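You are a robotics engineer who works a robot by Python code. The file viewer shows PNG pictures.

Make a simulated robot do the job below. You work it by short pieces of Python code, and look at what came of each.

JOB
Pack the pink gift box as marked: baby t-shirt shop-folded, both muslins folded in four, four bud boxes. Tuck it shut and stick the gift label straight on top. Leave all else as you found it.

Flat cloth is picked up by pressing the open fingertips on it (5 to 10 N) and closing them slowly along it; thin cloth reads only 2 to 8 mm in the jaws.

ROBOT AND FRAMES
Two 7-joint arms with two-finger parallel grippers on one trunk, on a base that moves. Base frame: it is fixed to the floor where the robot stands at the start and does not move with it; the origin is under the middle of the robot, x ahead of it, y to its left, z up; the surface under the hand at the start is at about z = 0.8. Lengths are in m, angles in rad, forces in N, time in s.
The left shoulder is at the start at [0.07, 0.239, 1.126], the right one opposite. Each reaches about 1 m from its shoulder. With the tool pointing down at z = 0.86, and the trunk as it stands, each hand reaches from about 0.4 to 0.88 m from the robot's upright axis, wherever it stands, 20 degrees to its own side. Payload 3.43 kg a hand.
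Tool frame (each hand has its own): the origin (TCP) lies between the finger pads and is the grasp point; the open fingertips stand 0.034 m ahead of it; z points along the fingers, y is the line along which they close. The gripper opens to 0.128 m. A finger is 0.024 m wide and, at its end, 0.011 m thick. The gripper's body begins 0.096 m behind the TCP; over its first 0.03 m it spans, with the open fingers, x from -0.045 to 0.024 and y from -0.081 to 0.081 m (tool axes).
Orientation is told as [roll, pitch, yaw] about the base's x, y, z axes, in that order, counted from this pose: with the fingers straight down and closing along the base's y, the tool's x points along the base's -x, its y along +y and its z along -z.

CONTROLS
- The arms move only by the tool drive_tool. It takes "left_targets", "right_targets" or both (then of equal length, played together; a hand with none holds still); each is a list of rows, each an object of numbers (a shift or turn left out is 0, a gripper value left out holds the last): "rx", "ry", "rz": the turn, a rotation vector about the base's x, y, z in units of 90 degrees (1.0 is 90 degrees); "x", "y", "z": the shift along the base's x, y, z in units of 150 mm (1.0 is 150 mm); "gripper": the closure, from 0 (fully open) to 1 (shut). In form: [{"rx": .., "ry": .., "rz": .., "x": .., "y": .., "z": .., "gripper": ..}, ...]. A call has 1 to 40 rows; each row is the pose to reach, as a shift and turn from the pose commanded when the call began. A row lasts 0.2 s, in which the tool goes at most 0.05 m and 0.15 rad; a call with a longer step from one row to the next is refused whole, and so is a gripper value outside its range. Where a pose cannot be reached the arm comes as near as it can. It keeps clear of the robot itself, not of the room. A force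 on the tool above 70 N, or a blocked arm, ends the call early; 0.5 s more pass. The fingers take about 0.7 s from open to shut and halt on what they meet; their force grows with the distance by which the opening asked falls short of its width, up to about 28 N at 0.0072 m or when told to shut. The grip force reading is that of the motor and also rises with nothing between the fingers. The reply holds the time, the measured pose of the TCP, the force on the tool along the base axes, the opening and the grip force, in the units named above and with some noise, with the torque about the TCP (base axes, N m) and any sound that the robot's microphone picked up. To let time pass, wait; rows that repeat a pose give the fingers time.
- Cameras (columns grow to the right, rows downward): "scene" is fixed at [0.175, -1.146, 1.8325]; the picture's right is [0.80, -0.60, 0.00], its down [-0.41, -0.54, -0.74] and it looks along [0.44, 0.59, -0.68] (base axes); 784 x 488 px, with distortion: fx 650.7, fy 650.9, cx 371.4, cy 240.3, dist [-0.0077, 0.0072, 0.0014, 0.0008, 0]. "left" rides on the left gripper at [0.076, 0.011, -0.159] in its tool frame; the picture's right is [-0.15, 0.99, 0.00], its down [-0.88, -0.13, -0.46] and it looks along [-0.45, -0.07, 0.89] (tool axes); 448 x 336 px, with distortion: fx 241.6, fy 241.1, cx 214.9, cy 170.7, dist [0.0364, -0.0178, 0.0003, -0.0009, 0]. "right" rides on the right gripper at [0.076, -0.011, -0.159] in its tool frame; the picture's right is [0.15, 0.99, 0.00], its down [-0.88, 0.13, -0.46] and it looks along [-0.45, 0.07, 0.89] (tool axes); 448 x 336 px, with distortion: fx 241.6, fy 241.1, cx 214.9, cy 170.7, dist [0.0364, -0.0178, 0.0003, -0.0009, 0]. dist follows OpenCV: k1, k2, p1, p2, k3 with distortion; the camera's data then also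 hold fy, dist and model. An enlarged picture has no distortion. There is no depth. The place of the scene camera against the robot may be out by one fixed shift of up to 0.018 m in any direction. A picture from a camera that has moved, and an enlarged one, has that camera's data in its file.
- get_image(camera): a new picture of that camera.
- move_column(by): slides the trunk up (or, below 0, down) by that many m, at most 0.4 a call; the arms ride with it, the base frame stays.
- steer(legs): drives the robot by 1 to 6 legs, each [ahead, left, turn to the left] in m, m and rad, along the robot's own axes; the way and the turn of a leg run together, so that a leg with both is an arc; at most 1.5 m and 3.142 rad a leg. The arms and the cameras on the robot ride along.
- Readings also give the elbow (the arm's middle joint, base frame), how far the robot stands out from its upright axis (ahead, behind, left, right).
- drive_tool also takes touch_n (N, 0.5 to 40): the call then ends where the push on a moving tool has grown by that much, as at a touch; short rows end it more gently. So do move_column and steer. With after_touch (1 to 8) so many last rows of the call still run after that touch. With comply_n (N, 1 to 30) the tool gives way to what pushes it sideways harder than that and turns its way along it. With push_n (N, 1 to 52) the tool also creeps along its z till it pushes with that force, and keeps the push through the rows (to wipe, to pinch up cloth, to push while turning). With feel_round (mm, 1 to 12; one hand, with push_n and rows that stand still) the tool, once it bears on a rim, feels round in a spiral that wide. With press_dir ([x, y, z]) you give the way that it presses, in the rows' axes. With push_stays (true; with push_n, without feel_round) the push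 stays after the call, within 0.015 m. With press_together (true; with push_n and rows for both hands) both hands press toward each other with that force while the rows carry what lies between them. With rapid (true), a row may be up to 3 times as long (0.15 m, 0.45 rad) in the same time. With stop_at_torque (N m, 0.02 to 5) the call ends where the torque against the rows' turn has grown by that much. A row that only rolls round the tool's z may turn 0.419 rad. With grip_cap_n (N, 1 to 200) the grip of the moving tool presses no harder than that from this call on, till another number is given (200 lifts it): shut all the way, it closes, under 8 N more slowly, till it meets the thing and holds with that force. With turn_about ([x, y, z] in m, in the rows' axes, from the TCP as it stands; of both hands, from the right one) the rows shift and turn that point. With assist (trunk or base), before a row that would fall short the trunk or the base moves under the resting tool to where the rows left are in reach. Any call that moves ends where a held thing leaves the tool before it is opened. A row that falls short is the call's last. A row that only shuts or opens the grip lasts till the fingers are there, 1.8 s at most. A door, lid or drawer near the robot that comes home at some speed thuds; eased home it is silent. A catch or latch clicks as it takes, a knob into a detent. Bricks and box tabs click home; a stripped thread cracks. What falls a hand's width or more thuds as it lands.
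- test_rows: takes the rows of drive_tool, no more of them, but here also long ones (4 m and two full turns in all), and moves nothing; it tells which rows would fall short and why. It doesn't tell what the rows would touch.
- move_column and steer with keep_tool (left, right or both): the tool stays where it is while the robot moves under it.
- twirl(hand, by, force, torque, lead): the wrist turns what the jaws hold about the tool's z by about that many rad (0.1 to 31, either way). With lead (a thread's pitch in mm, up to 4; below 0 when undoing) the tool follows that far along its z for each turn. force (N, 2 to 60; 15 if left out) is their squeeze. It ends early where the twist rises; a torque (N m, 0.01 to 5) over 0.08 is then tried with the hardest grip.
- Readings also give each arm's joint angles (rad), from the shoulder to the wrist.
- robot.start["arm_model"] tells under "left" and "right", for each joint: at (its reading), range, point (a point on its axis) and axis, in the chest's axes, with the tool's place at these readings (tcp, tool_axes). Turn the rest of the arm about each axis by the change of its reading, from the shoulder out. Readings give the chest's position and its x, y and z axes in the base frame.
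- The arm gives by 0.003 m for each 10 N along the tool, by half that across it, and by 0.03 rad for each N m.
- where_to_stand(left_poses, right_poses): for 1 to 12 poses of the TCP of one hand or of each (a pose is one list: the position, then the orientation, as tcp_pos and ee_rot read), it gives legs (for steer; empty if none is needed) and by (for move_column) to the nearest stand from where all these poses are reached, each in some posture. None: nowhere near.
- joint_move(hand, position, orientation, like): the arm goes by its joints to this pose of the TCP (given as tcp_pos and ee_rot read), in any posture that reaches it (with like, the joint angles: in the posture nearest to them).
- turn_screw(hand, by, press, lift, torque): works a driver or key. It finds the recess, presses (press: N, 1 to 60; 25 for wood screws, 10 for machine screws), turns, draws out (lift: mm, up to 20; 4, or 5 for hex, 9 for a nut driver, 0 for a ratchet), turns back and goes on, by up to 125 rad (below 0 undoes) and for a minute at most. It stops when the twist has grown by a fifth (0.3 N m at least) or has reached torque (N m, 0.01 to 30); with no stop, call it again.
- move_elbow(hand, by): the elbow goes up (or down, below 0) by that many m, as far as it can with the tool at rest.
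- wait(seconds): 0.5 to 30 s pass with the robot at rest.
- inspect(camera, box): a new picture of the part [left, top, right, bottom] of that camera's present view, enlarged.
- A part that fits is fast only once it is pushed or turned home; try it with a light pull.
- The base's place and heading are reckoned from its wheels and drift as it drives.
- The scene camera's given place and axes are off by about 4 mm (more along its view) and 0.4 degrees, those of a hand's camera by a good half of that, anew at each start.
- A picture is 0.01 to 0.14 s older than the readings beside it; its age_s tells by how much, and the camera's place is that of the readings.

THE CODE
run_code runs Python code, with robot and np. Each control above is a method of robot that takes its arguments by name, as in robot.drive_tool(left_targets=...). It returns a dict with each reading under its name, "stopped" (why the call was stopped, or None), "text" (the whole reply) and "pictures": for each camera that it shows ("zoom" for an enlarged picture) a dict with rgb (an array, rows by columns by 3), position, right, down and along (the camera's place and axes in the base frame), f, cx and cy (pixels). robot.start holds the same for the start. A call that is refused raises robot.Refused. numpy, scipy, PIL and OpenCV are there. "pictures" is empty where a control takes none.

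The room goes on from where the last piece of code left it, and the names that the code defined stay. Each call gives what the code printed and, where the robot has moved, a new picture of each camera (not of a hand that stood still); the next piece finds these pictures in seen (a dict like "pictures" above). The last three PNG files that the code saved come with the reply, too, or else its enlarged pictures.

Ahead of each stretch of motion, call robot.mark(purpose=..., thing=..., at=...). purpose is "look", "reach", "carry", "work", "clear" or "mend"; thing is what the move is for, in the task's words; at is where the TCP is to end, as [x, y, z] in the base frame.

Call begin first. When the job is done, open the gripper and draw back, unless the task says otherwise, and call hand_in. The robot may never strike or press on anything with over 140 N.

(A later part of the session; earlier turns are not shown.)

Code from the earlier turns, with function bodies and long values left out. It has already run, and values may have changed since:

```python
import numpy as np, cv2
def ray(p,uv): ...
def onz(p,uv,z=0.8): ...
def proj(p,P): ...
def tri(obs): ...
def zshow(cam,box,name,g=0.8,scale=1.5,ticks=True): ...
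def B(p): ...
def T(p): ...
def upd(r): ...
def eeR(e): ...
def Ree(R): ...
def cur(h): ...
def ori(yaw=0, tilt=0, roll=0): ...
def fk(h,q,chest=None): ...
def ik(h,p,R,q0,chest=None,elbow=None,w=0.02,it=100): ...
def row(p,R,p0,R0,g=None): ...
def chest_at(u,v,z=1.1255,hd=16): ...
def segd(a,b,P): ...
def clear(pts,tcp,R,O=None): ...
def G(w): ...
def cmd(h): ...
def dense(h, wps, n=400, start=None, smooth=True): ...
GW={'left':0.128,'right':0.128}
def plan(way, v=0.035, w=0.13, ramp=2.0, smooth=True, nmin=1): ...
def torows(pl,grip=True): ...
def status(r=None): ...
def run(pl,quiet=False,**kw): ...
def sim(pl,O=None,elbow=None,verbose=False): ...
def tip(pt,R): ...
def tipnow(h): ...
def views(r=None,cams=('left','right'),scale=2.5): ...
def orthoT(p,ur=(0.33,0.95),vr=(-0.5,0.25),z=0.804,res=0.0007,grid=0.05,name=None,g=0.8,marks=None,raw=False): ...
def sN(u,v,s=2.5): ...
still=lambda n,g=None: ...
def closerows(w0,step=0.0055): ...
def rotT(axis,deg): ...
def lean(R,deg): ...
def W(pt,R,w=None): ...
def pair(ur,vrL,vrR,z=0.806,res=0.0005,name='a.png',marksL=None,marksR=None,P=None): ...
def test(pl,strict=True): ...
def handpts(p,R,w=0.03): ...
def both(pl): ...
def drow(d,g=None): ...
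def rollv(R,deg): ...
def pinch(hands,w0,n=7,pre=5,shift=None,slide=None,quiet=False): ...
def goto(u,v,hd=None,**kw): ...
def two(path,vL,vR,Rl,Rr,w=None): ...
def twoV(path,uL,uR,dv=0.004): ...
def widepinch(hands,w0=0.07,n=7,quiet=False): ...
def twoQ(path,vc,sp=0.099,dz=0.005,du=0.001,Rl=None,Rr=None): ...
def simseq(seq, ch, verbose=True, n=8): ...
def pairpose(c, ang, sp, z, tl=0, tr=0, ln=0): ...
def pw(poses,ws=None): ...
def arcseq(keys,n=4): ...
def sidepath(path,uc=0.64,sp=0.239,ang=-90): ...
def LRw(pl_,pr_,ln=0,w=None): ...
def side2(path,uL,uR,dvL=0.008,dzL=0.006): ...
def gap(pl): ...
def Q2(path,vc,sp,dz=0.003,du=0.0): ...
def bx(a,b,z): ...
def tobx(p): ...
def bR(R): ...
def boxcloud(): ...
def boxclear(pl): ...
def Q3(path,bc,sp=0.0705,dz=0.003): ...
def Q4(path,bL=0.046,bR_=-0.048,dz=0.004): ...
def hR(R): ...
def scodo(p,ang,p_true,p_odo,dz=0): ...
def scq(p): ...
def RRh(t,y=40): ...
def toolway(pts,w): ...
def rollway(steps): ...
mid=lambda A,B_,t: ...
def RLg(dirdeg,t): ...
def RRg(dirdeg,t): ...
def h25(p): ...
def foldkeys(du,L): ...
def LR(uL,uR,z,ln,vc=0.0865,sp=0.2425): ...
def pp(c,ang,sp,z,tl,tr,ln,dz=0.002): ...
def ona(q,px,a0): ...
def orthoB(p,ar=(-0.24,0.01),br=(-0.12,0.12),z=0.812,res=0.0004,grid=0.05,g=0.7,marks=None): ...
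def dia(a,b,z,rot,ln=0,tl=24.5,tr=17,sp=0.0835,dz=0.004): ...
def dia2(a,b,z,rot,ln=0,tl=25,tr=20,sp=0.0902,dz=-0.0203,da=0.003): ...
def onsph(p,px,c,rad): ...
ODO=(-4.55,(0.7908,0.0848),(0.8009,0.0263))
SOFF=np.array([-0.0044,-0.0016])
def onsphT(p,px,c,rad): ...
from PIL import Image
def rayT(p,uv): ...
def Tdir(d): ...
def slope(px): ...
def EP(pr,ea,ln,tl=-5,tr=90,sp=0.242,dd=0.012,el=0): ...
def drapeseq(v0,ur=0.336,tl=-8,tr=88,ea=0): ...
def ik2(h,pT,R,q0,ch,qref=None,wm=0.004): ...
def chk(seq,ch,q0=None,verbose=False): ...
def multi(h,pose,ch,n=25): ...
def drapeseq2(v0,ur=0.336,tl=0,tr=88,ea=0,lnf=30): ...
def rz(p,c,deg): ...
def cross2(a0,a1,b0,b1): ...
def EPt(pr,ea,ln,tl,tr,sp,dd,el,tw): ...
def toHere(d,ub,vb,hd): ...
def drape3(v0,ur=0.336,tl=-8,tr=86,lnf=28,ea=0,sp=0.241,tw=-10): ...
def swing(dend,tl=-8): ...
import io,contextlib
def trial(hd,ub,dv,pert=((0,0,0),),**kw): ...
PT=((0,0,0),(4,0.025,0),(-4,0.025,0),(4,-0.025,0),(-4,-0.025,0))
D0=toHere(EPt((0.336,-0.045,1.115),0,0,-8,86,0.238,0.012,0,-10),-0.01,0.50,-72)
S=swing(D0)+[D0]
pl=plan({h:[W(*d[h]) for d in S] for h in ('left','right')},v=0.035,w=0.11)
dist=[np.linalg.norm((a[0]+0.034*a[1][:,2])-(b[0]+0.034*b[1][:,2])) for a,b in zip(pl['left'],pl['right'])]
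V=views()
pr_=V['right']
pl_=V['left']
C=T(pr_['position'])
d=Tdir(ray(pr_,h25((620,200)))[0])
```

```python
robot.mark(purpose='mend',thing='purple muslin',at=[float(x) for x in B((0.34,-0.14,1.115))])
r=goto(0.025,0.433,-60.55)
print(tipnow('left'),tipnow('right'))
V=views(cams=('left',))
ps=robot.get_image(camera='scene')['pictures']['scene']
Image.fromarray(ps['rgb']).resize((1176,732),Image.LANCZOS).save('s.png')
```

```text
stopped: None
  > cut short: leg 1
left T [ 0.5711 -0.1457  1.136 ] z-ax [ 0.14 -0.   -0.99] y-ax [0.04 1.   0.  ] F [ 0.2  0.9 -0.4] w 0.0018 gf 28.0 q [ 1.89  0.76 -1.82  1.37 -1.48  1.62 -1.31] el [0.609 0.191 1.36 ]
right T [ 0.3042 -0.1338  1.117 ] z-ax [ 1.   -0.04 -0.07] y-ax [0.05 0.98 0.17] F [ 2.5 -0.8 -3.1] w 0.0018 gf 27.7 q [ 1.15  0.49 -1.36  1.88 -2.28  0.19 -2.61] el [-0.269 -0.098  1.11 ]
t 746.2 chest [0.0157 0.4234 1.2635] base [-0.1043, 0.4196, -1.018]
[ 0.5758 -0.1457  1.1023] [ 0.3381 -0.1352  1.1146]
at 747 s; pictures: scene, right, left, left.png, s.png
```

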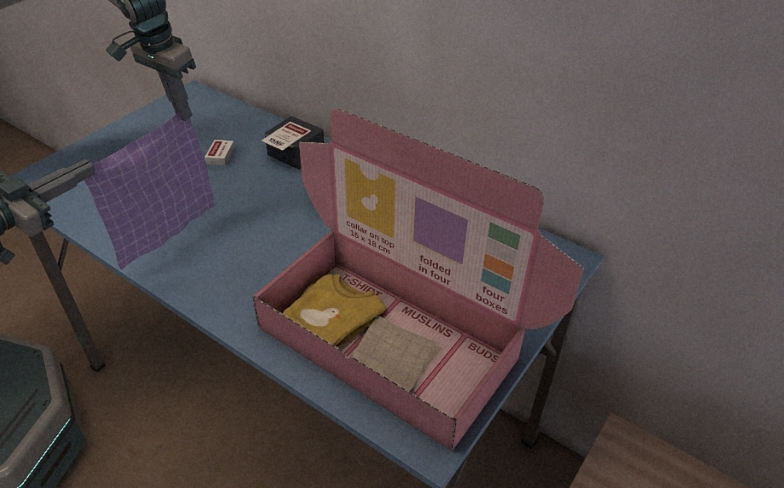

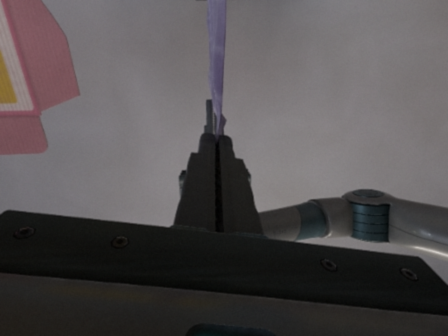

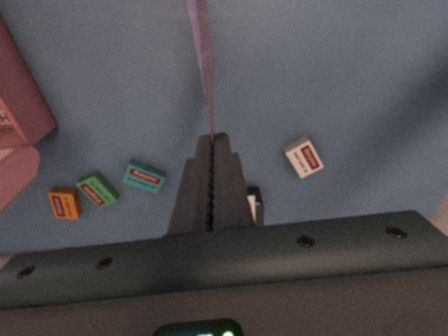

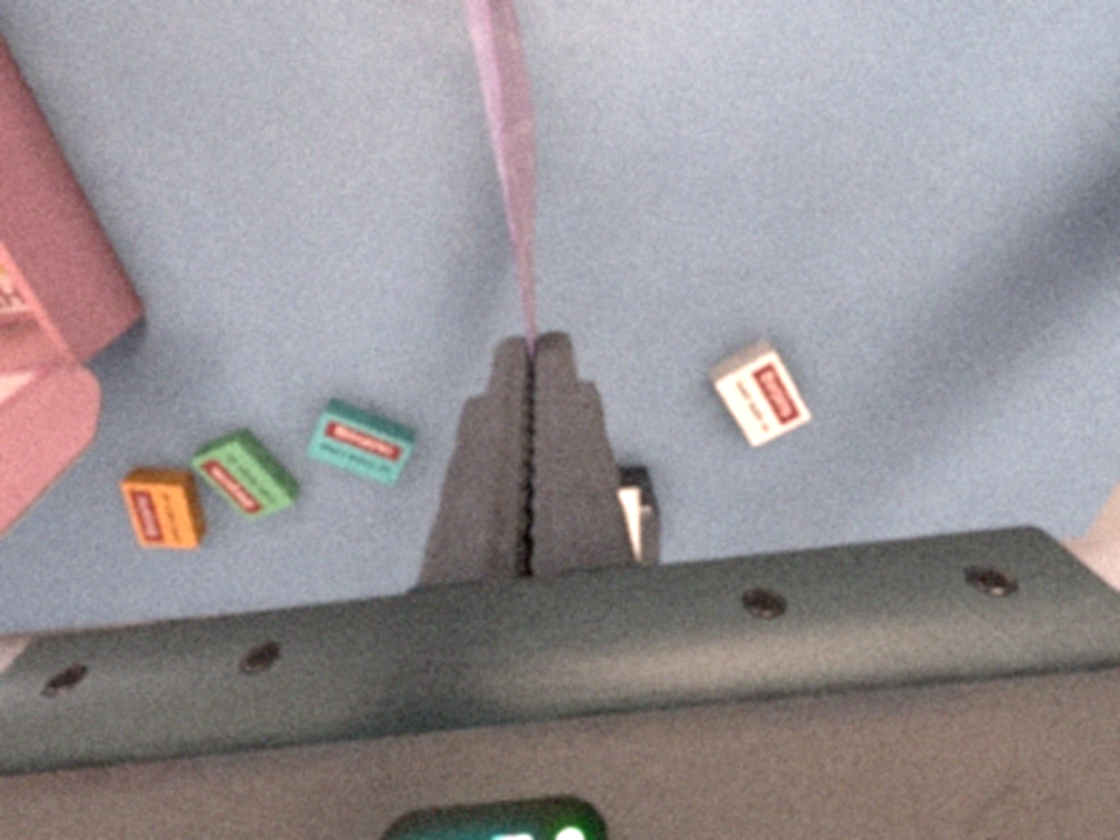

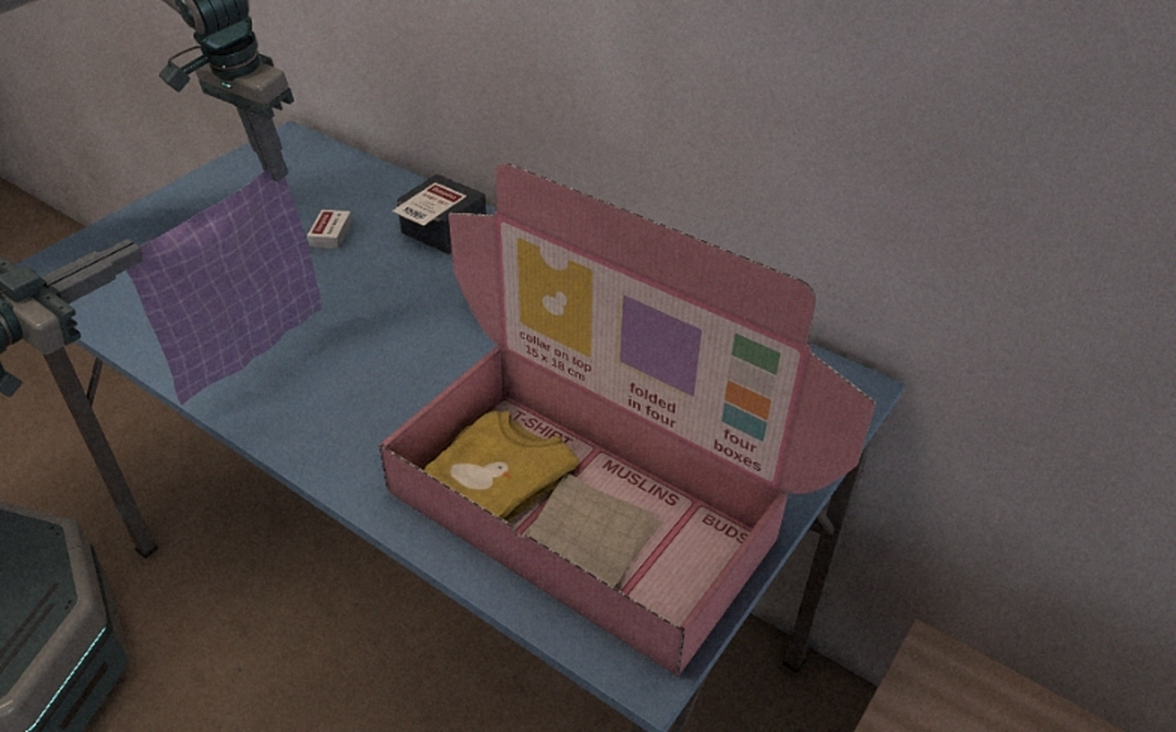

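```python
print(r['text'])
pl_=V['left']
for n,px,z in [('white',(762,402),0.83),('teal',(360,449),0.83),('green',(242,479),0.83),('orange',(160,519),0.83),('boxcorner',(143,312),0.80)]:
    print(n,T(onz(pl_,h25(px),z)))
zs=zshow('scene',[40,90,240,290],'zs.png',g=0.6,scale=1.5)
print(ODO,SOFF)
```

```text
time: 746.2
left_tcp_pos: [0.5891, 0.0174, 1.136]
left_ee_rot: [0.004, -0.14, 0.236]
left_force: [-0.1, 0.9, -0.4]
left_ft_torque: [-0.14, -0.01, 0.0]
left_grip_width: 0.0018
left_grip_force: 28.0
left_joint angles: [1.888, 0.756, -1.822, 1.368, -1.477, 1.625, -1.306]
left_elbow: [0.533, 0.352, 1.36]
right_tcp_pos: [0.3293, -0.0448, 1.117]
right_ee_rot: [1.175, -1.386, -0.943]
right_force: [2.6, -0.1, -3.1]
right_ft_torque: [0.1, -0.54, 0.0]
right_grip_width: 0.0018
right_grip_force: 27.7
right_joint angles: [1.152, 0.492, -1.36, 1.878, -2.285, 0.194, -2.613]
right_elbow: [-0.232, -0.168, 1.11]
trunk travel left (down, up): [-0.744, 0.196]
robot x, y, heading: [-0.1043, 0.4196, -1.018]
stands out: [0.77, 0.3, 0.59, 0.49]
chest position: [-0.1016, 0.4113, 1.2635]
chest axes: [[0.5238, -0.8518, -0.005], [0.8518, 0.5239, -0.0005], [0.0031, -0.004, 1.0]]
cut short: leg 1
white [0.8007 0.0228 0.83  ]
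teal [ 0.7775 -0.3452  0.83  ]
green [ 0.7886 -0.4656  0.83  ]
orange [ 0.8196 -0.5659  0.83  ]
boxcorner [ 0.6245 -0.4835  0.8   ]
(-4.55, (0.7908, 0.0848), (0.8009, 0.0263)) [-0.0044 -0.0016]
at 747 s; pictures: zs.png
```

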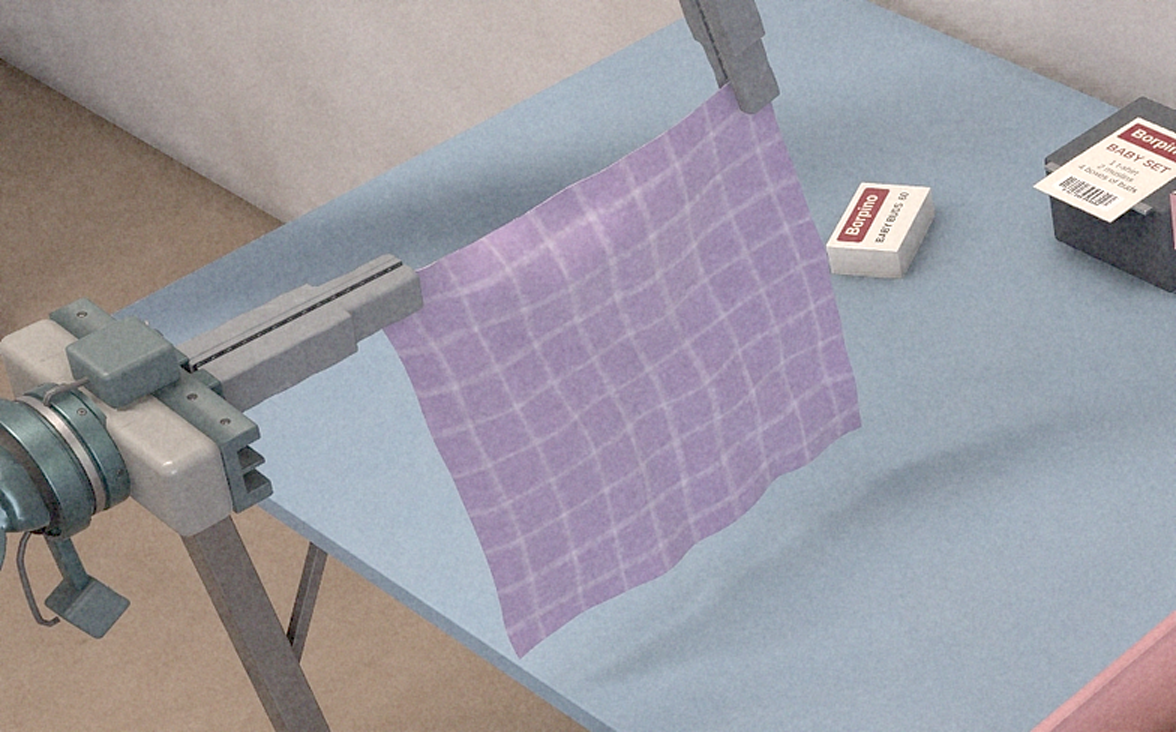

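```python
q=scq(zs)
for h in ('left','right'): print(h,tipnow(h),proj(q,B(tipnow(h))))
def onplane(p,px,P0,n):
    C=T(p['position']); d=Tdir(ray(p,px)[0]); return C+d*np.dot(P0-C,n)/np.dot(d,n)
tl_,tr_=tipnow('left'),tipnow('right'); e=tl_-tr_; e[2]=0; e/=np.linalg.norm(e); n=np.array([-e[1],e[0],0])
for nm,px in [('near bottom',(520,658)),('far bottom',(861,426)),('near side at jaw',(384,327)),('top at right jaw',(417,269)),('top at left jaw',(727,87)),('far side at jaw',(771,103))]:
    print(nm,onplane(q,px,tr_,n))
for px in [(262,497),(400,585),(612,731)]: print('edge',T(onz(q,px,0.8)))
from PIL import ImageDraw
im=Image.fromarray(zs['rgb']).point(lambda v:int(255*(v/255)**0.6)); dr=ImageDraw.Draw(im)
for h in ('left','right'):
    p,R=cur(h)
    for sx in (-1,1):
        for sy in (-1,0,1):
            x,y=proj(q,p+R@np.array([0.012*sx,0.011*sy,0.034])); dr.ellipse((x-2,y-2,x+2,y+2),fill=(255,0,0))
for v in np.arange(-0.3,0.3,0.02):
    x,y=proj(q,B((0.347+0.0796*(v-0.025),v,0.8))); dr.ellipse((x-2,y-2,x+2,y+2),fill=(255,255,0))
im.save('a.png')
```

```text
left [ 0.5758 -0.1457  1.1023] [752.7948  99.1207]
right [ 0.3381 -0.1352  1.1146] [407.7085 279.2283]
near bottom [ 0.3245 -0.1346  0.8468]
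far bottom [ 0.6038 -0.147   0.8362]
near side at jaw [ 0.317  -0.1343  1.0966]
top at right jaw [ 0.3448 -0.1355  1.1171]
top at left jaw [ 0.5601 -0.145   1.1184]
far side at jaw [ 0.588  -0.1463  1.0935]
edge [0.363  0.1757 0.8   ]
edge [0.3548 0.0284 0.8   ]
edge [ 0.3371 -0.183   0.8   ]
at 747 s; pictures: a.png
```

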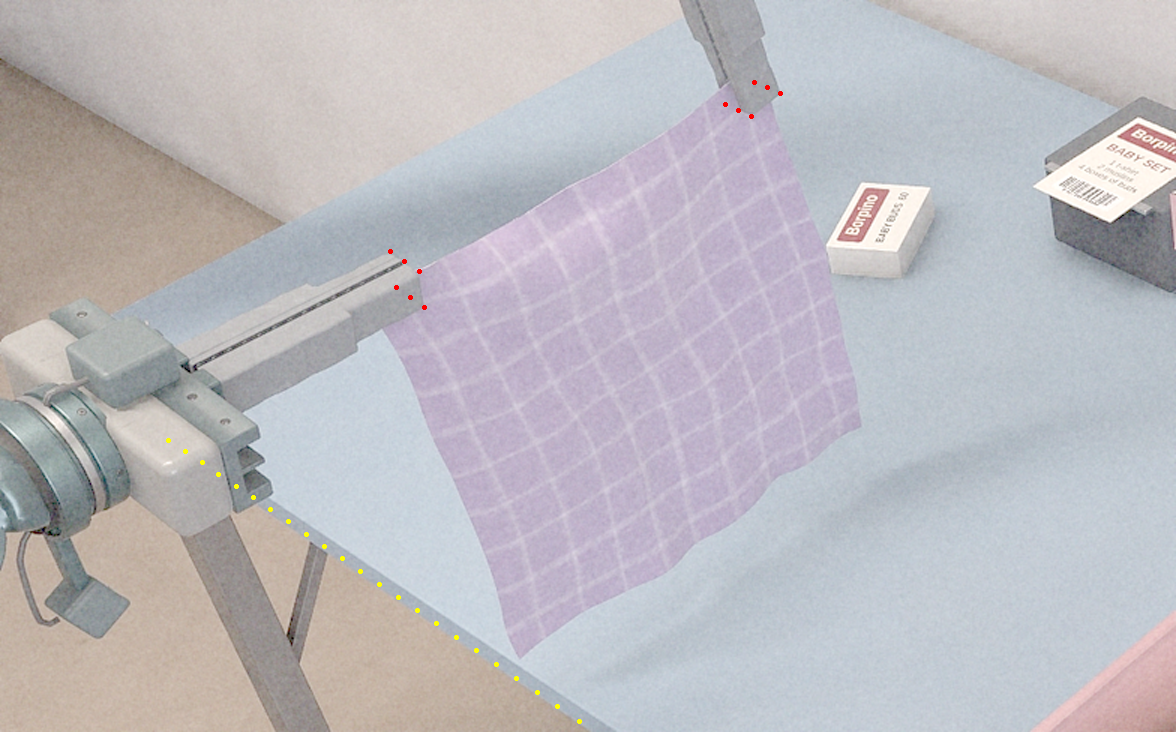

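```python
EA=-4.4; ee=np.array([np.cos(np.radians(EA)),np.sin(np.radians(EA)),0]); nn=np.array([-ee[1],ee[0],0])
E0=np.array([0.350+0.077*(-0.09-0.025),-0.09,0])
def eP(s,x,z): return E0+ee*s+nn*x+np.array([0,0,z])
def toE(p): d=np.array(p)-E0; return np.array([d@ee,d@nn,p[2]])
def DK(s,x,z,ln,tl=-6,tr=88,sp=0.240,tw=-6,da=0,dd=0.012): return EPt(eP(s,x,z),EA+da,ln,tl,tr,sp,dd,0,tw)
print(toE(tipnow('right')),toE(tipnow('left')))
K=[(-0.012,-0.045,1.09,0),(-0.014,-0.025,1.076,0),(-0.014,0.015,1.052,2),(-0.014,0.07,1.007,4),(-0.014,0.12,0.962,6),(-0.014,0.155,0.930,8),(-0.014,0.185,0.928,8)]
S=[DK(*k) for k in K]
K2=[(-0.012,0.14,0.917,-8),(-0.010,0.094,0.903,-17),(-0.007,0.054,0.875,-25),(-0.005,0.025,0.845,-28),(-0.005,0.012,0.828,-28)]
pl=plan({h:[W(*d[h]) for d in S+[DK(*k) for k in K2]] for h in ('left','right')},v=0.05,w=0.14,ramp=0.5); test(pl,strict=False)
pl=plan({h:[W(*d[h]) for d in S] for h in ('left','right')},v=0.022,w=0.10)
test(pl); print(gap(pl))
robot.mark(purpose='work',thing='purple muslin',at=[float(x) for x in B(S[-1]['right'][0])])
r=run(pl)
zs=zshow('scene',[20,110,240,310],'zs.png',g=0.6,scale=1.5)
V=views(cams=('left',))
```

```text
[ 0.0004 -0.0453  1.1146] [ 0.2383 -0.0376  1.1023]
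13 rows; right hand would fall short: row 7 (row 7: joint 5, 7 at its end (1 is at the shoulder); short by 0.01 m and 0.017 rad; another posture of the arm reaches the last pose; with assist the robot looks for a place from which the rows are in reach)
17 rows; right hand would fall short: row 16, 17 (row 16: joint 5, 7 at its end (1 is at the shoulder); short by 0.008 m and 0.017 rad; another posture of the arm reaches the last pose; with assist the robot looks for a place from which the rows are in reach)
Traceback (most recent call last):
  File "code249", line 12, in <module>
    test(pl); print(gap(pl))
    ~~~~^^^^
  File "code20", line 7, in test
    if strict: assert 'every row is in reach' in t
                      ^^^^^^^^^^^^^^^^^^^^^^^^^^^^
AssertionError
at 747 s; pictures: scene
```

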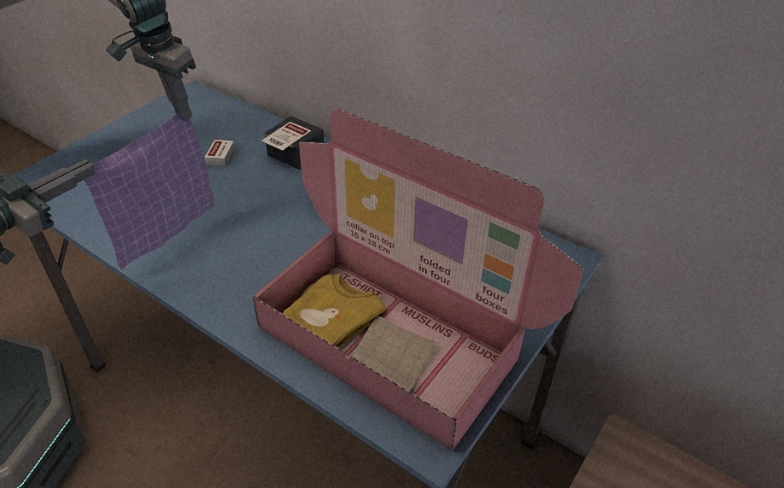

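```python
K=[(-0.012,-0.045,1.09,0),(-0.014,-0.025,1.076,0),(-0.014,0.015,1.052,2),(-0.014,0.07,1.007,3),(-0.014,0.12,0.962,4),(-0.014,0.155,0.930,4),(-0.014,0.18,0.928,4)]
S=[DK(*k,tw=-12,tr=86) for k in K]
pl=plan({h:[W(*d[h]) for d in S+[DK(*k,tw=-12,tr=86) for k in K2]] for h in ('left','right')},v=0.05,w=0.14,ramp=0.5); test(pl)
pl=plan({h:[W(*d[h]) for d in S] for h in ('left','right')},v=0.022,w=0.10)
test(pl); print(gap(pl))
robot.mark(purpose='work',thing='purple muslin',at=[float(x) for x in B(S[-1]['right'][0])])
r=run(pl)
zs=zshow('scene',[20,110,240,310],'zs.png',g=0.6,scale=1.5)
V=views(cams=('left',))
```

```text
12 rows; every row is in reach
17 rows; every row is in reach
0.17877974450694495
stopped: None
  > left joints allow a turn about the tool's z of: [1.92, -4.014]
  > right joints allow a turn about the tool's z of: [2.618, -0.175]
left T [0.5771 0.0751 0.95  ] z-ax [ 0.1  -0.08 -0.99] y-ax [ 0.07  0.99 -0.07] F [ 0.1  0.1 -0.5] w 0.0018 gf 28.4 q [ 1.66  1.29 -1.91  2.1  -1.81  1.32 -1.07] el [0.691 0.394 1.267]
right T [0.3075 0.0944 0.9309] z-ax [ 0.99 -0.08 -0.07] y-ax [0.08 0.99 0.14] F [ 1.9 -1.4 -3.7] w 0.0018 gf 28.0 q [ 0.32  0.31 -1.16  2.07 -2.88  0.38 -2.83] el [-0.259  0.131  0.874]
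t 751.3 chest [0.0164 0.4267 1.2646] base [-0.1042, 0.4197, -1.018]
at 751 s; pictures: scene, right, left, zs.png, left.png
```

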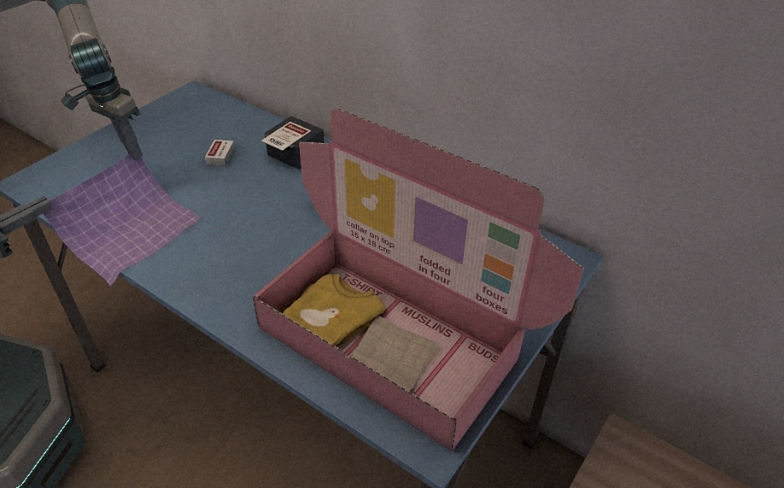

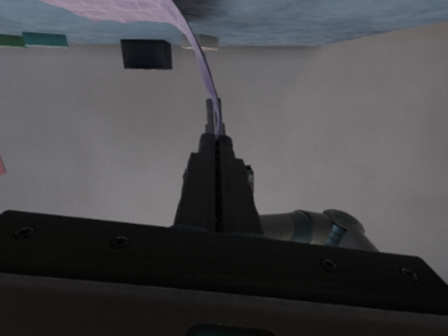

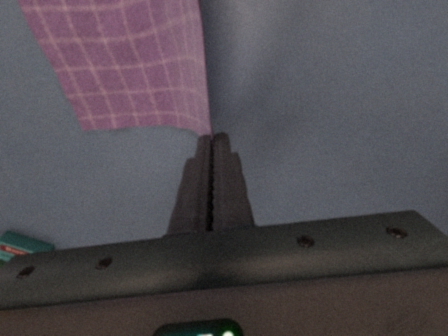

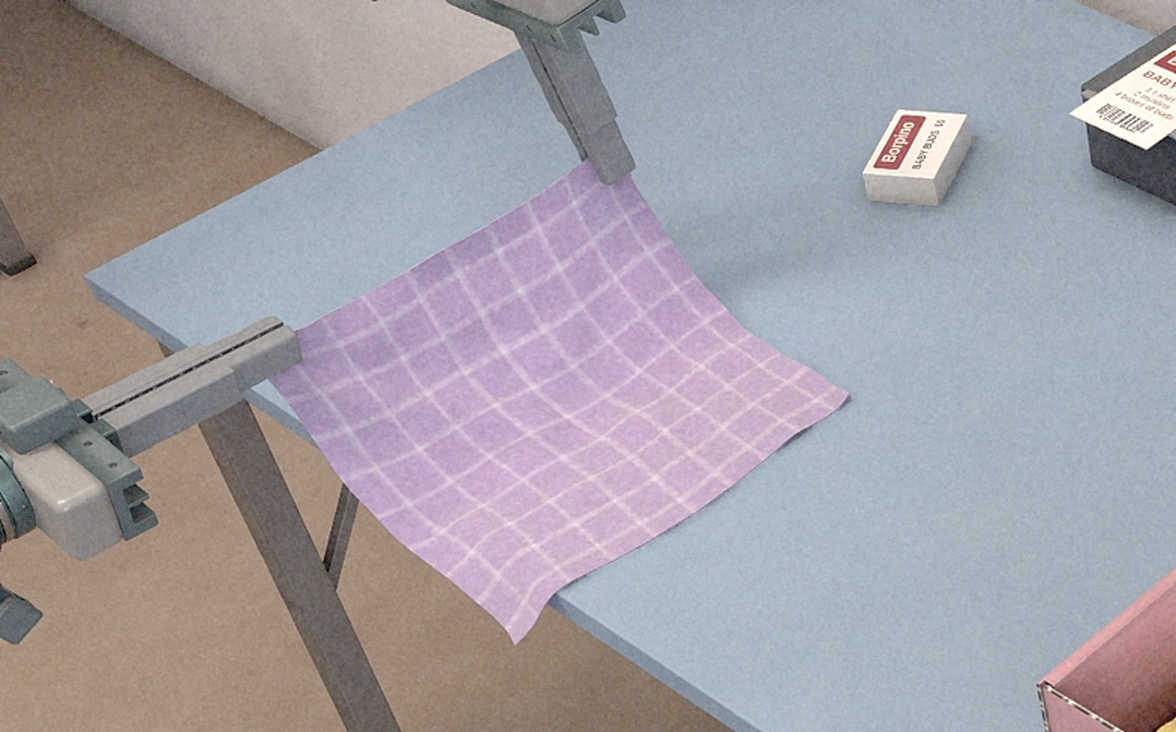

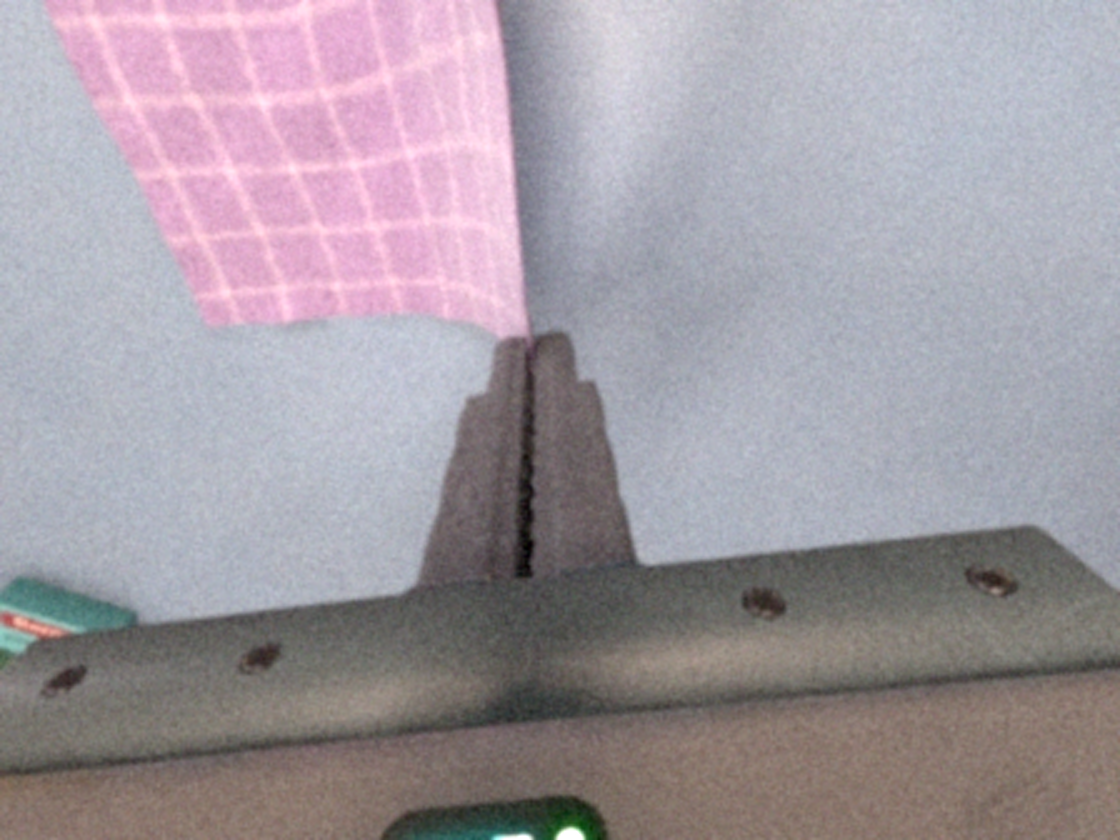

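```python
q=scq(zs)
print('far corner left cam',toE(T(onz(V['left'],h25((208,327)),0.806))),'scene',toE(T(onz(q,(850,396),0.806))))
print('tri',tri([(V['left'],h25((208,327))),(q,(850,396))]))
for z in (0.80,0.79,0.78): print('near corner',z,toE(T(onz(q,(515,645),z))))
for px in [(555,597),(620,557),(700,508),(770,455)]: print('free edge',toE(T(onz(q,px,0.805))))
for px in [(470,597),(410,552),(355,492)]: print('near side',[toE(T(onz(q,px,z))) for z in (0.795,0.81)])
for px in [(85,277),(556,593),(757,731)]: print('edge',toE(T(onz(q,px,0.8))))
print(toE(tipnow('right')),toE(tipnow('left')))
print([toE(T(onz(V['left'],h25(px),0.805))) for px in [(290,322),(345,315),(140,175),(47,0)]])
```

```text
far corner left cam [ 0.2371 -0.0067  0.806 ] scene [ 0.2381 -0.0135  0.806 ]
tri (array([0.5894, 0.046 , 0.8022]), [array([0. , 0.7]), array([-1. ,  1.1])])
near corner 0.8 [-0.0383 -0.0196  0.8   ]
near corner 0.79 [-0.034  -0.0094  0.79  ]
near corner 0.78 [-0.0297  0.0007  0.78  ]
free edge [-0.0004 -0.0104  0.805 ]
free edge [ 0.0462 -0.0139  0.805 ]
free edge [ 0.1057 -0.0186  0.805 ]
free edge [ 0.1666 -0.0153  0.805 ]
near side [array([-0.0274,  0.0422,  0.795 ]), array([-0.0339,  0.0262,  0.81  ])]
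near side [array([-0.0256,  0.1067,  0.795 ]), array([-0.0321,  0.0897,  0.81  ])]
near side [array([-0.0133,  0.1837,  0.795 ]), array([-0.02  ,  0.1657,  0.81  ])]
edge [0.0029 0.533  0.8   ]
edge [ 0.0045 -0.0029  0.8   ]
edge [ 0.0034 -0.1906  0.8   ]
[-0.0137  0.1813  0.9286] [0.2261 0.1804 0.9163]
[array([0.2399, 0.0384, 0.805 ]), array([0.2395, 0.0693, 0.805 ]), array([ 0.1604, -0.0045,  0.805 ]), array([ 0.0922, -0.0084,  0.805 ])]
at 751 s; pictures: none, as the robot has not moved
```

```python
K2=[(-0.013,0.135,0.917,-8,-12),(-0.013,0.088,0.903,-17,-15),(-0.013,0.046,0.875,-25,-22),(-0.013,0.021,0.848,-28,-30),(-0.013,0.008,0.831,-28,-36)]
S=[DK(s,x,z,ln,tw=tw,tr=88) for s,x,z,ln,tw in K2]
pl=plan({h:[W(*d[h]) for d in S] for h in ('left','right')},v=0.022,w=0.09)
test(pl); print(gap(pl)); print(np.round(T(S[-1]['right'][1][:,0]),2))
robot.mark(purpose='work',thing='purple muslin',at=[float(x) for x in B(S[-1]['right'][0])])
r=run(pl)
zs=zshow('scene',[40,130,240,310],'zs.png',g=0.6,scale=1.5)
V=views()
```

```text
13 rows; every row is in reach
0.1859464224189581
[ 0.04  0.9  -0.44]
stopped: None
  > left joints allow a turn about the tool's z of: [1.396, -4.538]
  > right joints allow a turn about the tool's z of: [5.236, -1.396]
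left T [ 0.563  -0.109   0.8512] z-ax [ 0.14  0.45 -0.88] y-ax [0.07 0.88 0.46] F [0.4 0.5 0.3] w 0.0018 gf 27.9 q [ 1.44  0.48 -1.98  0.89 -1.45  1.62 -1.54] el [0.533 0.098 1.199]
right T [ 0.2949 -0.0778  0.8329] z-ax [ 1.   -0.06 -0.04] y-ax [0.06 0.43 0.9 ] F [ 1.7 -0.1 -3. ] w 0.0018 gf 28.0 q [ 0.81  0.39 -1.63  1.5  -2.2  -0.32 -2.1 ] el [-0.249 -0.023  0.983]
t 754.5 chest [0.0157 0.4242 1.2641] base [-0.1042, 0.4198, -1.018]
at 755 s; pictures: scene, right, left, zs.png, left.png, right.png
```

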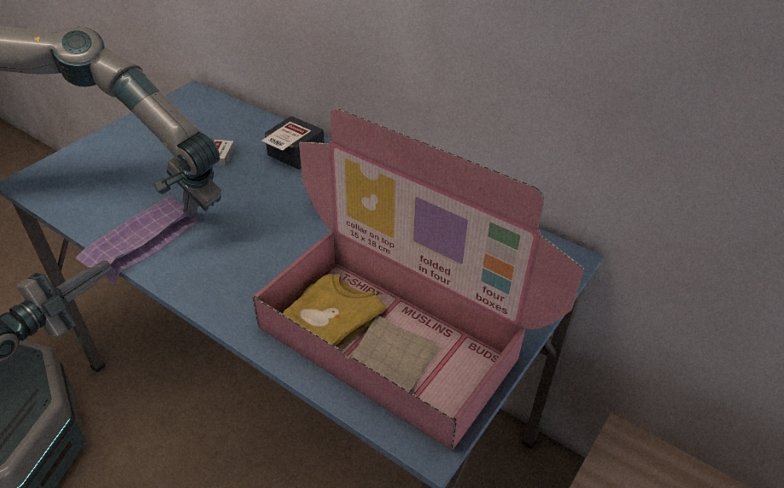

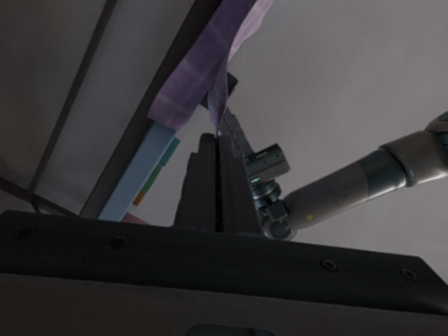

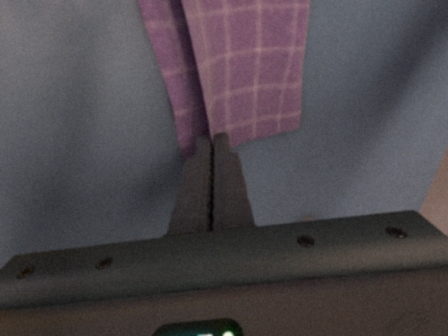

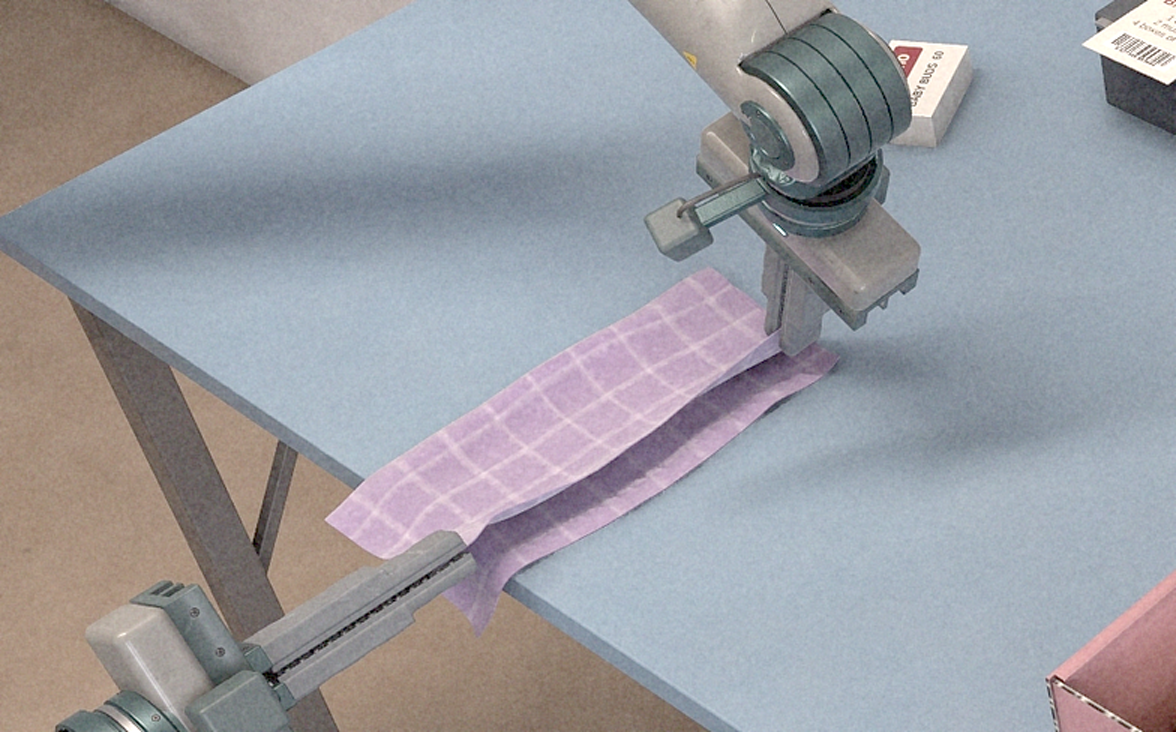

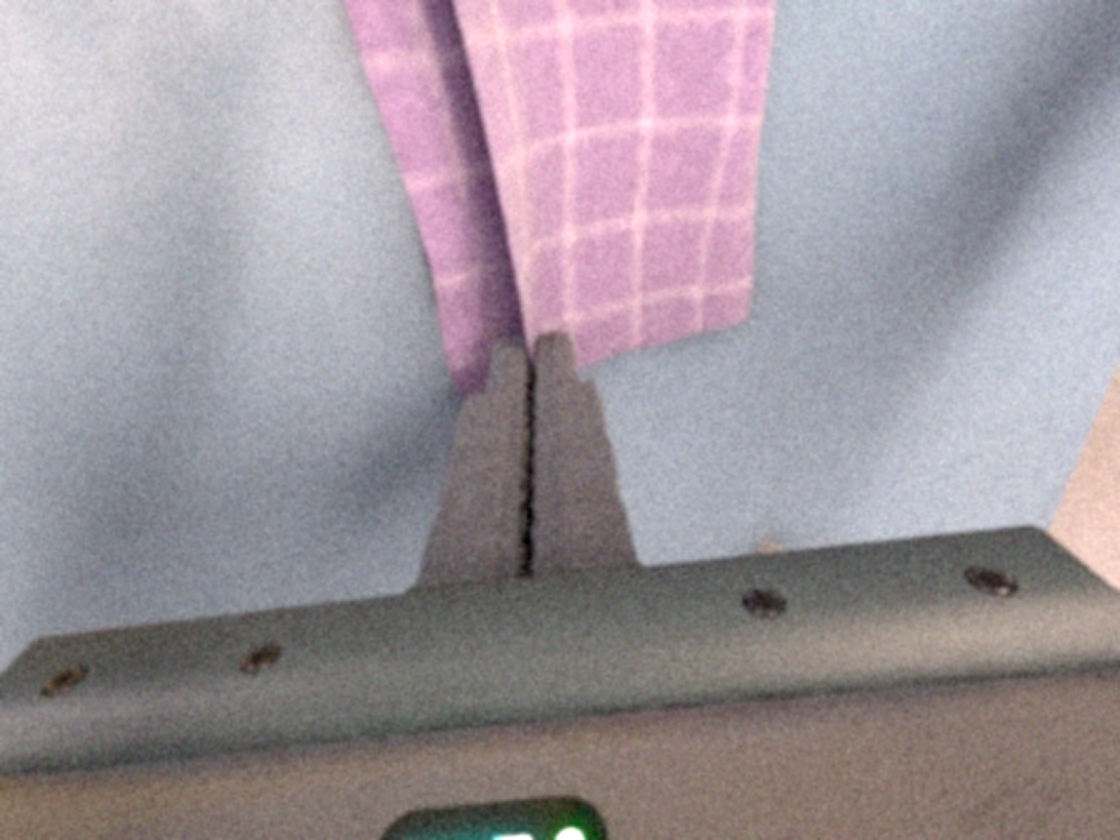

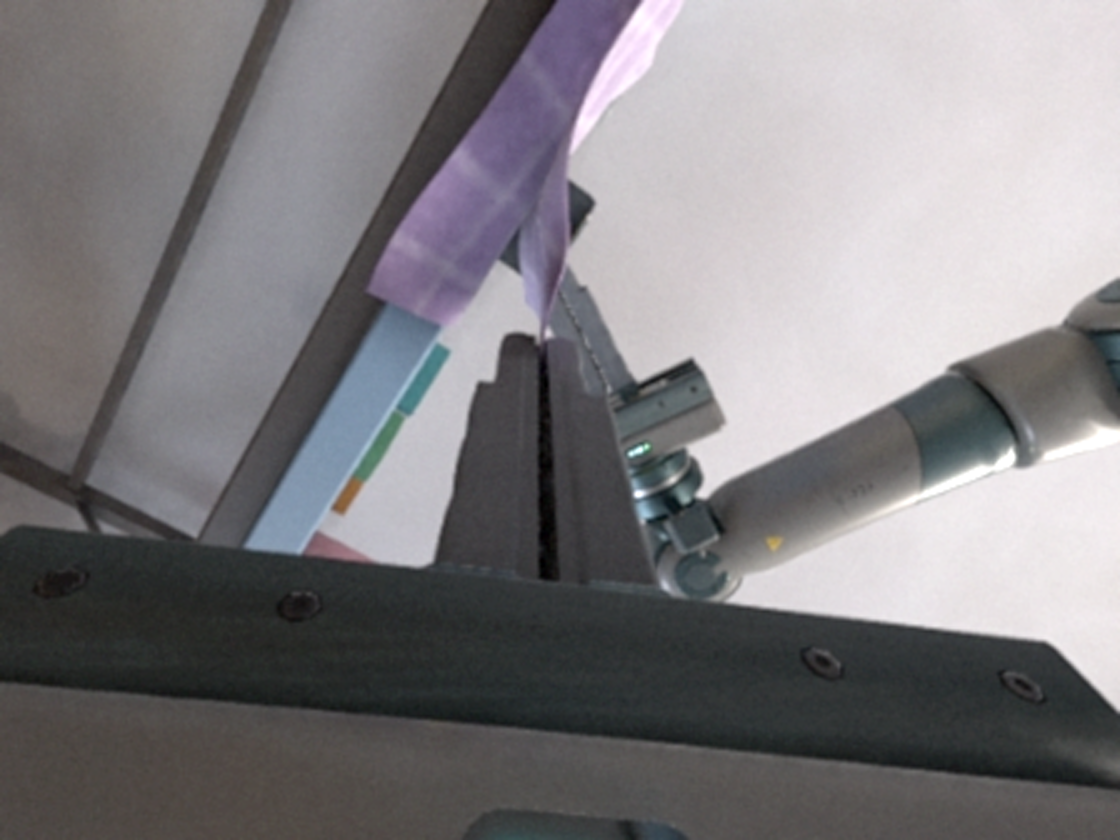

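```python
q=scq(zs)
def tE(obs):
    p,res=tri(obs); return np.round(toE(T(p)),4),[np.round(x,0) for x in res]
print('far fold',toE(T(onz(V['left'],h25((748,320)),0.808))),tE([(V['left'],h25((748,320))),(q,(710,267))]))
print('far bottom corner',toE(T(onz(V['left'],h25((455,393)),0.805))),tE([(V['left'],h25((455,393))),(q,(839,357))]))
print('near bottom corner',tE([(V['right'],h25((366,293))),(q,(477,636))]))
print('near fold',[toE(T(onz(q,(325,521),z))) for z in (0.80,0.81)])
for px in [(420,450),(520,380),(620,322)]: print('fold',toE(T(onz(q,px,0.812))))
print('left cam fold',toE(T(onz(V['left'],h25((775,5)),0.812))))
print(toE(tipnow('right')),toE(tipnow('left')))
# table edge from the right camera (top edge) on z=0.8
for px in [(440,330),(305,550)]: 
    C=T(V['right']['position']); d=Tdir(ray(V['right'],h25(px))[0]); print(toE(C),[toE(C+d*((s-toE(C)[0])/(d@ee))) for s in (0.0,0.004)])
```

```text
far fold [0.2487 0.1234 0.808 ] (array([0.284 , 0.1754, 0.7565]), [array([-0.,  1.]), array([-2.,  1.])])
far bottom corner [ 0.2314 -0.0119  0.805 ] (array([ 0.2364, -0.0118,  0.8038]), [array([1., 4.]), array([-4.,  5.])])
near bottom corner (array([-0.0234,  0.0019,  0.7726]), [array([ 1., -0.]), array([0., 1.])])
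near fold [array([-0.0306,  0.1196,  0.8   ]), array([-0.0349,  0.1081,  0.81  ])]
fold [0.0327 0.1131 0.812 ]
fold [0.1066 0.1177 0.812 ]
fold [0.1775 0.1132 0.812 ]
left cam fold [0.1357 0.125  0.812 ]
[-0.0131  0.0091  0.8315] [0.2262 0.0138 0.8212]
[-0.2091  0.0686  0.7964] [array([-0.    , -0.0037,  0.7969]), array([ 0.004 , -0.005 ,  0.7969])]
[-0.2091  0.0686  0.7964] [array([ 0.    , -0.1197,  0.7985]), array([ 0.004 , -0.1233,  0.7986])]
at 755 s; pictures: none, as the robot has not moved
```

```python
RLn=cmd('left')[1]; RRn=DK(-0.013,0.0,0.818,-28,tw=-55,tr=88)['right'][1]
pl=plan({'left':[W(eP(0.226,0.0115,0.819),RLn)],'right':[W(eP(-0.013,0.002,0.818),RRn)]},v=0.02,w=0.12)
test(pl); r=run(pl,quiet=True)
robot.mark(purpose='clear',thing='purple muslin',at=[float(x) for x in B(eP(-0.07,0.0,0.815))])
r=upd(robot.drive_tool(left_targets=[{'gripper':G(0.016)}],right_targets=[{'gripper':G(0.016)}])); GW['left']=GW['right']=0.016
pl=plan({'left':[W(eP(0.226,-0.012,0.821),RLn,0.016),W(eP(0.226,-0.032,0.832),RLn,0.016),W(eP(0.215,-0.035,0.88),lean(RLn,0),0.016)],
         'right':[W(eP(-0.032,0.002,0.816),RRn,0.016),W(eP(-0.052,0.002,0.815),RRn,0.016),W(eP(-0.085,0.002,0.815),RRn,0.016)]},v=0.018,w=0.1)
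test(pl); r=run(pl)
zs=zshow('scene',[40,130,240,310],'zs.png',g=0.6,scale=1.5)
V=views()
```

```text
5 rows; every row is in reach
8 rows; every row is in reach
stopped: None
  > left joints allow a turn about the tool's z of: [1.222, -4.712]
  > right joints allow a turn about the tool's z of: [4.887, -1.745]
left T [ 0.5473 -0.1571  0.9103] z-ax [ 0.14  0.45 -0.88] y-ax [0.07 0.88 0.47] F [ 0.  -0.2  0.5] w 0.0159 gf 0.2 q [ 1.49  0.35 -1.95  0.68 -1.42  1.73 -1.64] el [0.489 0.064 1.218]
right T [ 0.2219 -0.0782  0.8166] z-ax [ 1.   -0.07 -0.04] y-ax [0.05 0.12 0.99] F [ 2.7 -1.1 -3. ] w 0.0159 gf 0.0 q [ 0.86  0.52 -1.78  1.56 -2.13 -0.46 -1.81] el [-0.3   -0.031  1.008]
t 759.5 chest [0.0152 0.4238 1.2641] base [-0.1042, 0.4197, -1.018]
at 759 s; pictures: scene, right, left, zs.png, left.png, right.png
```

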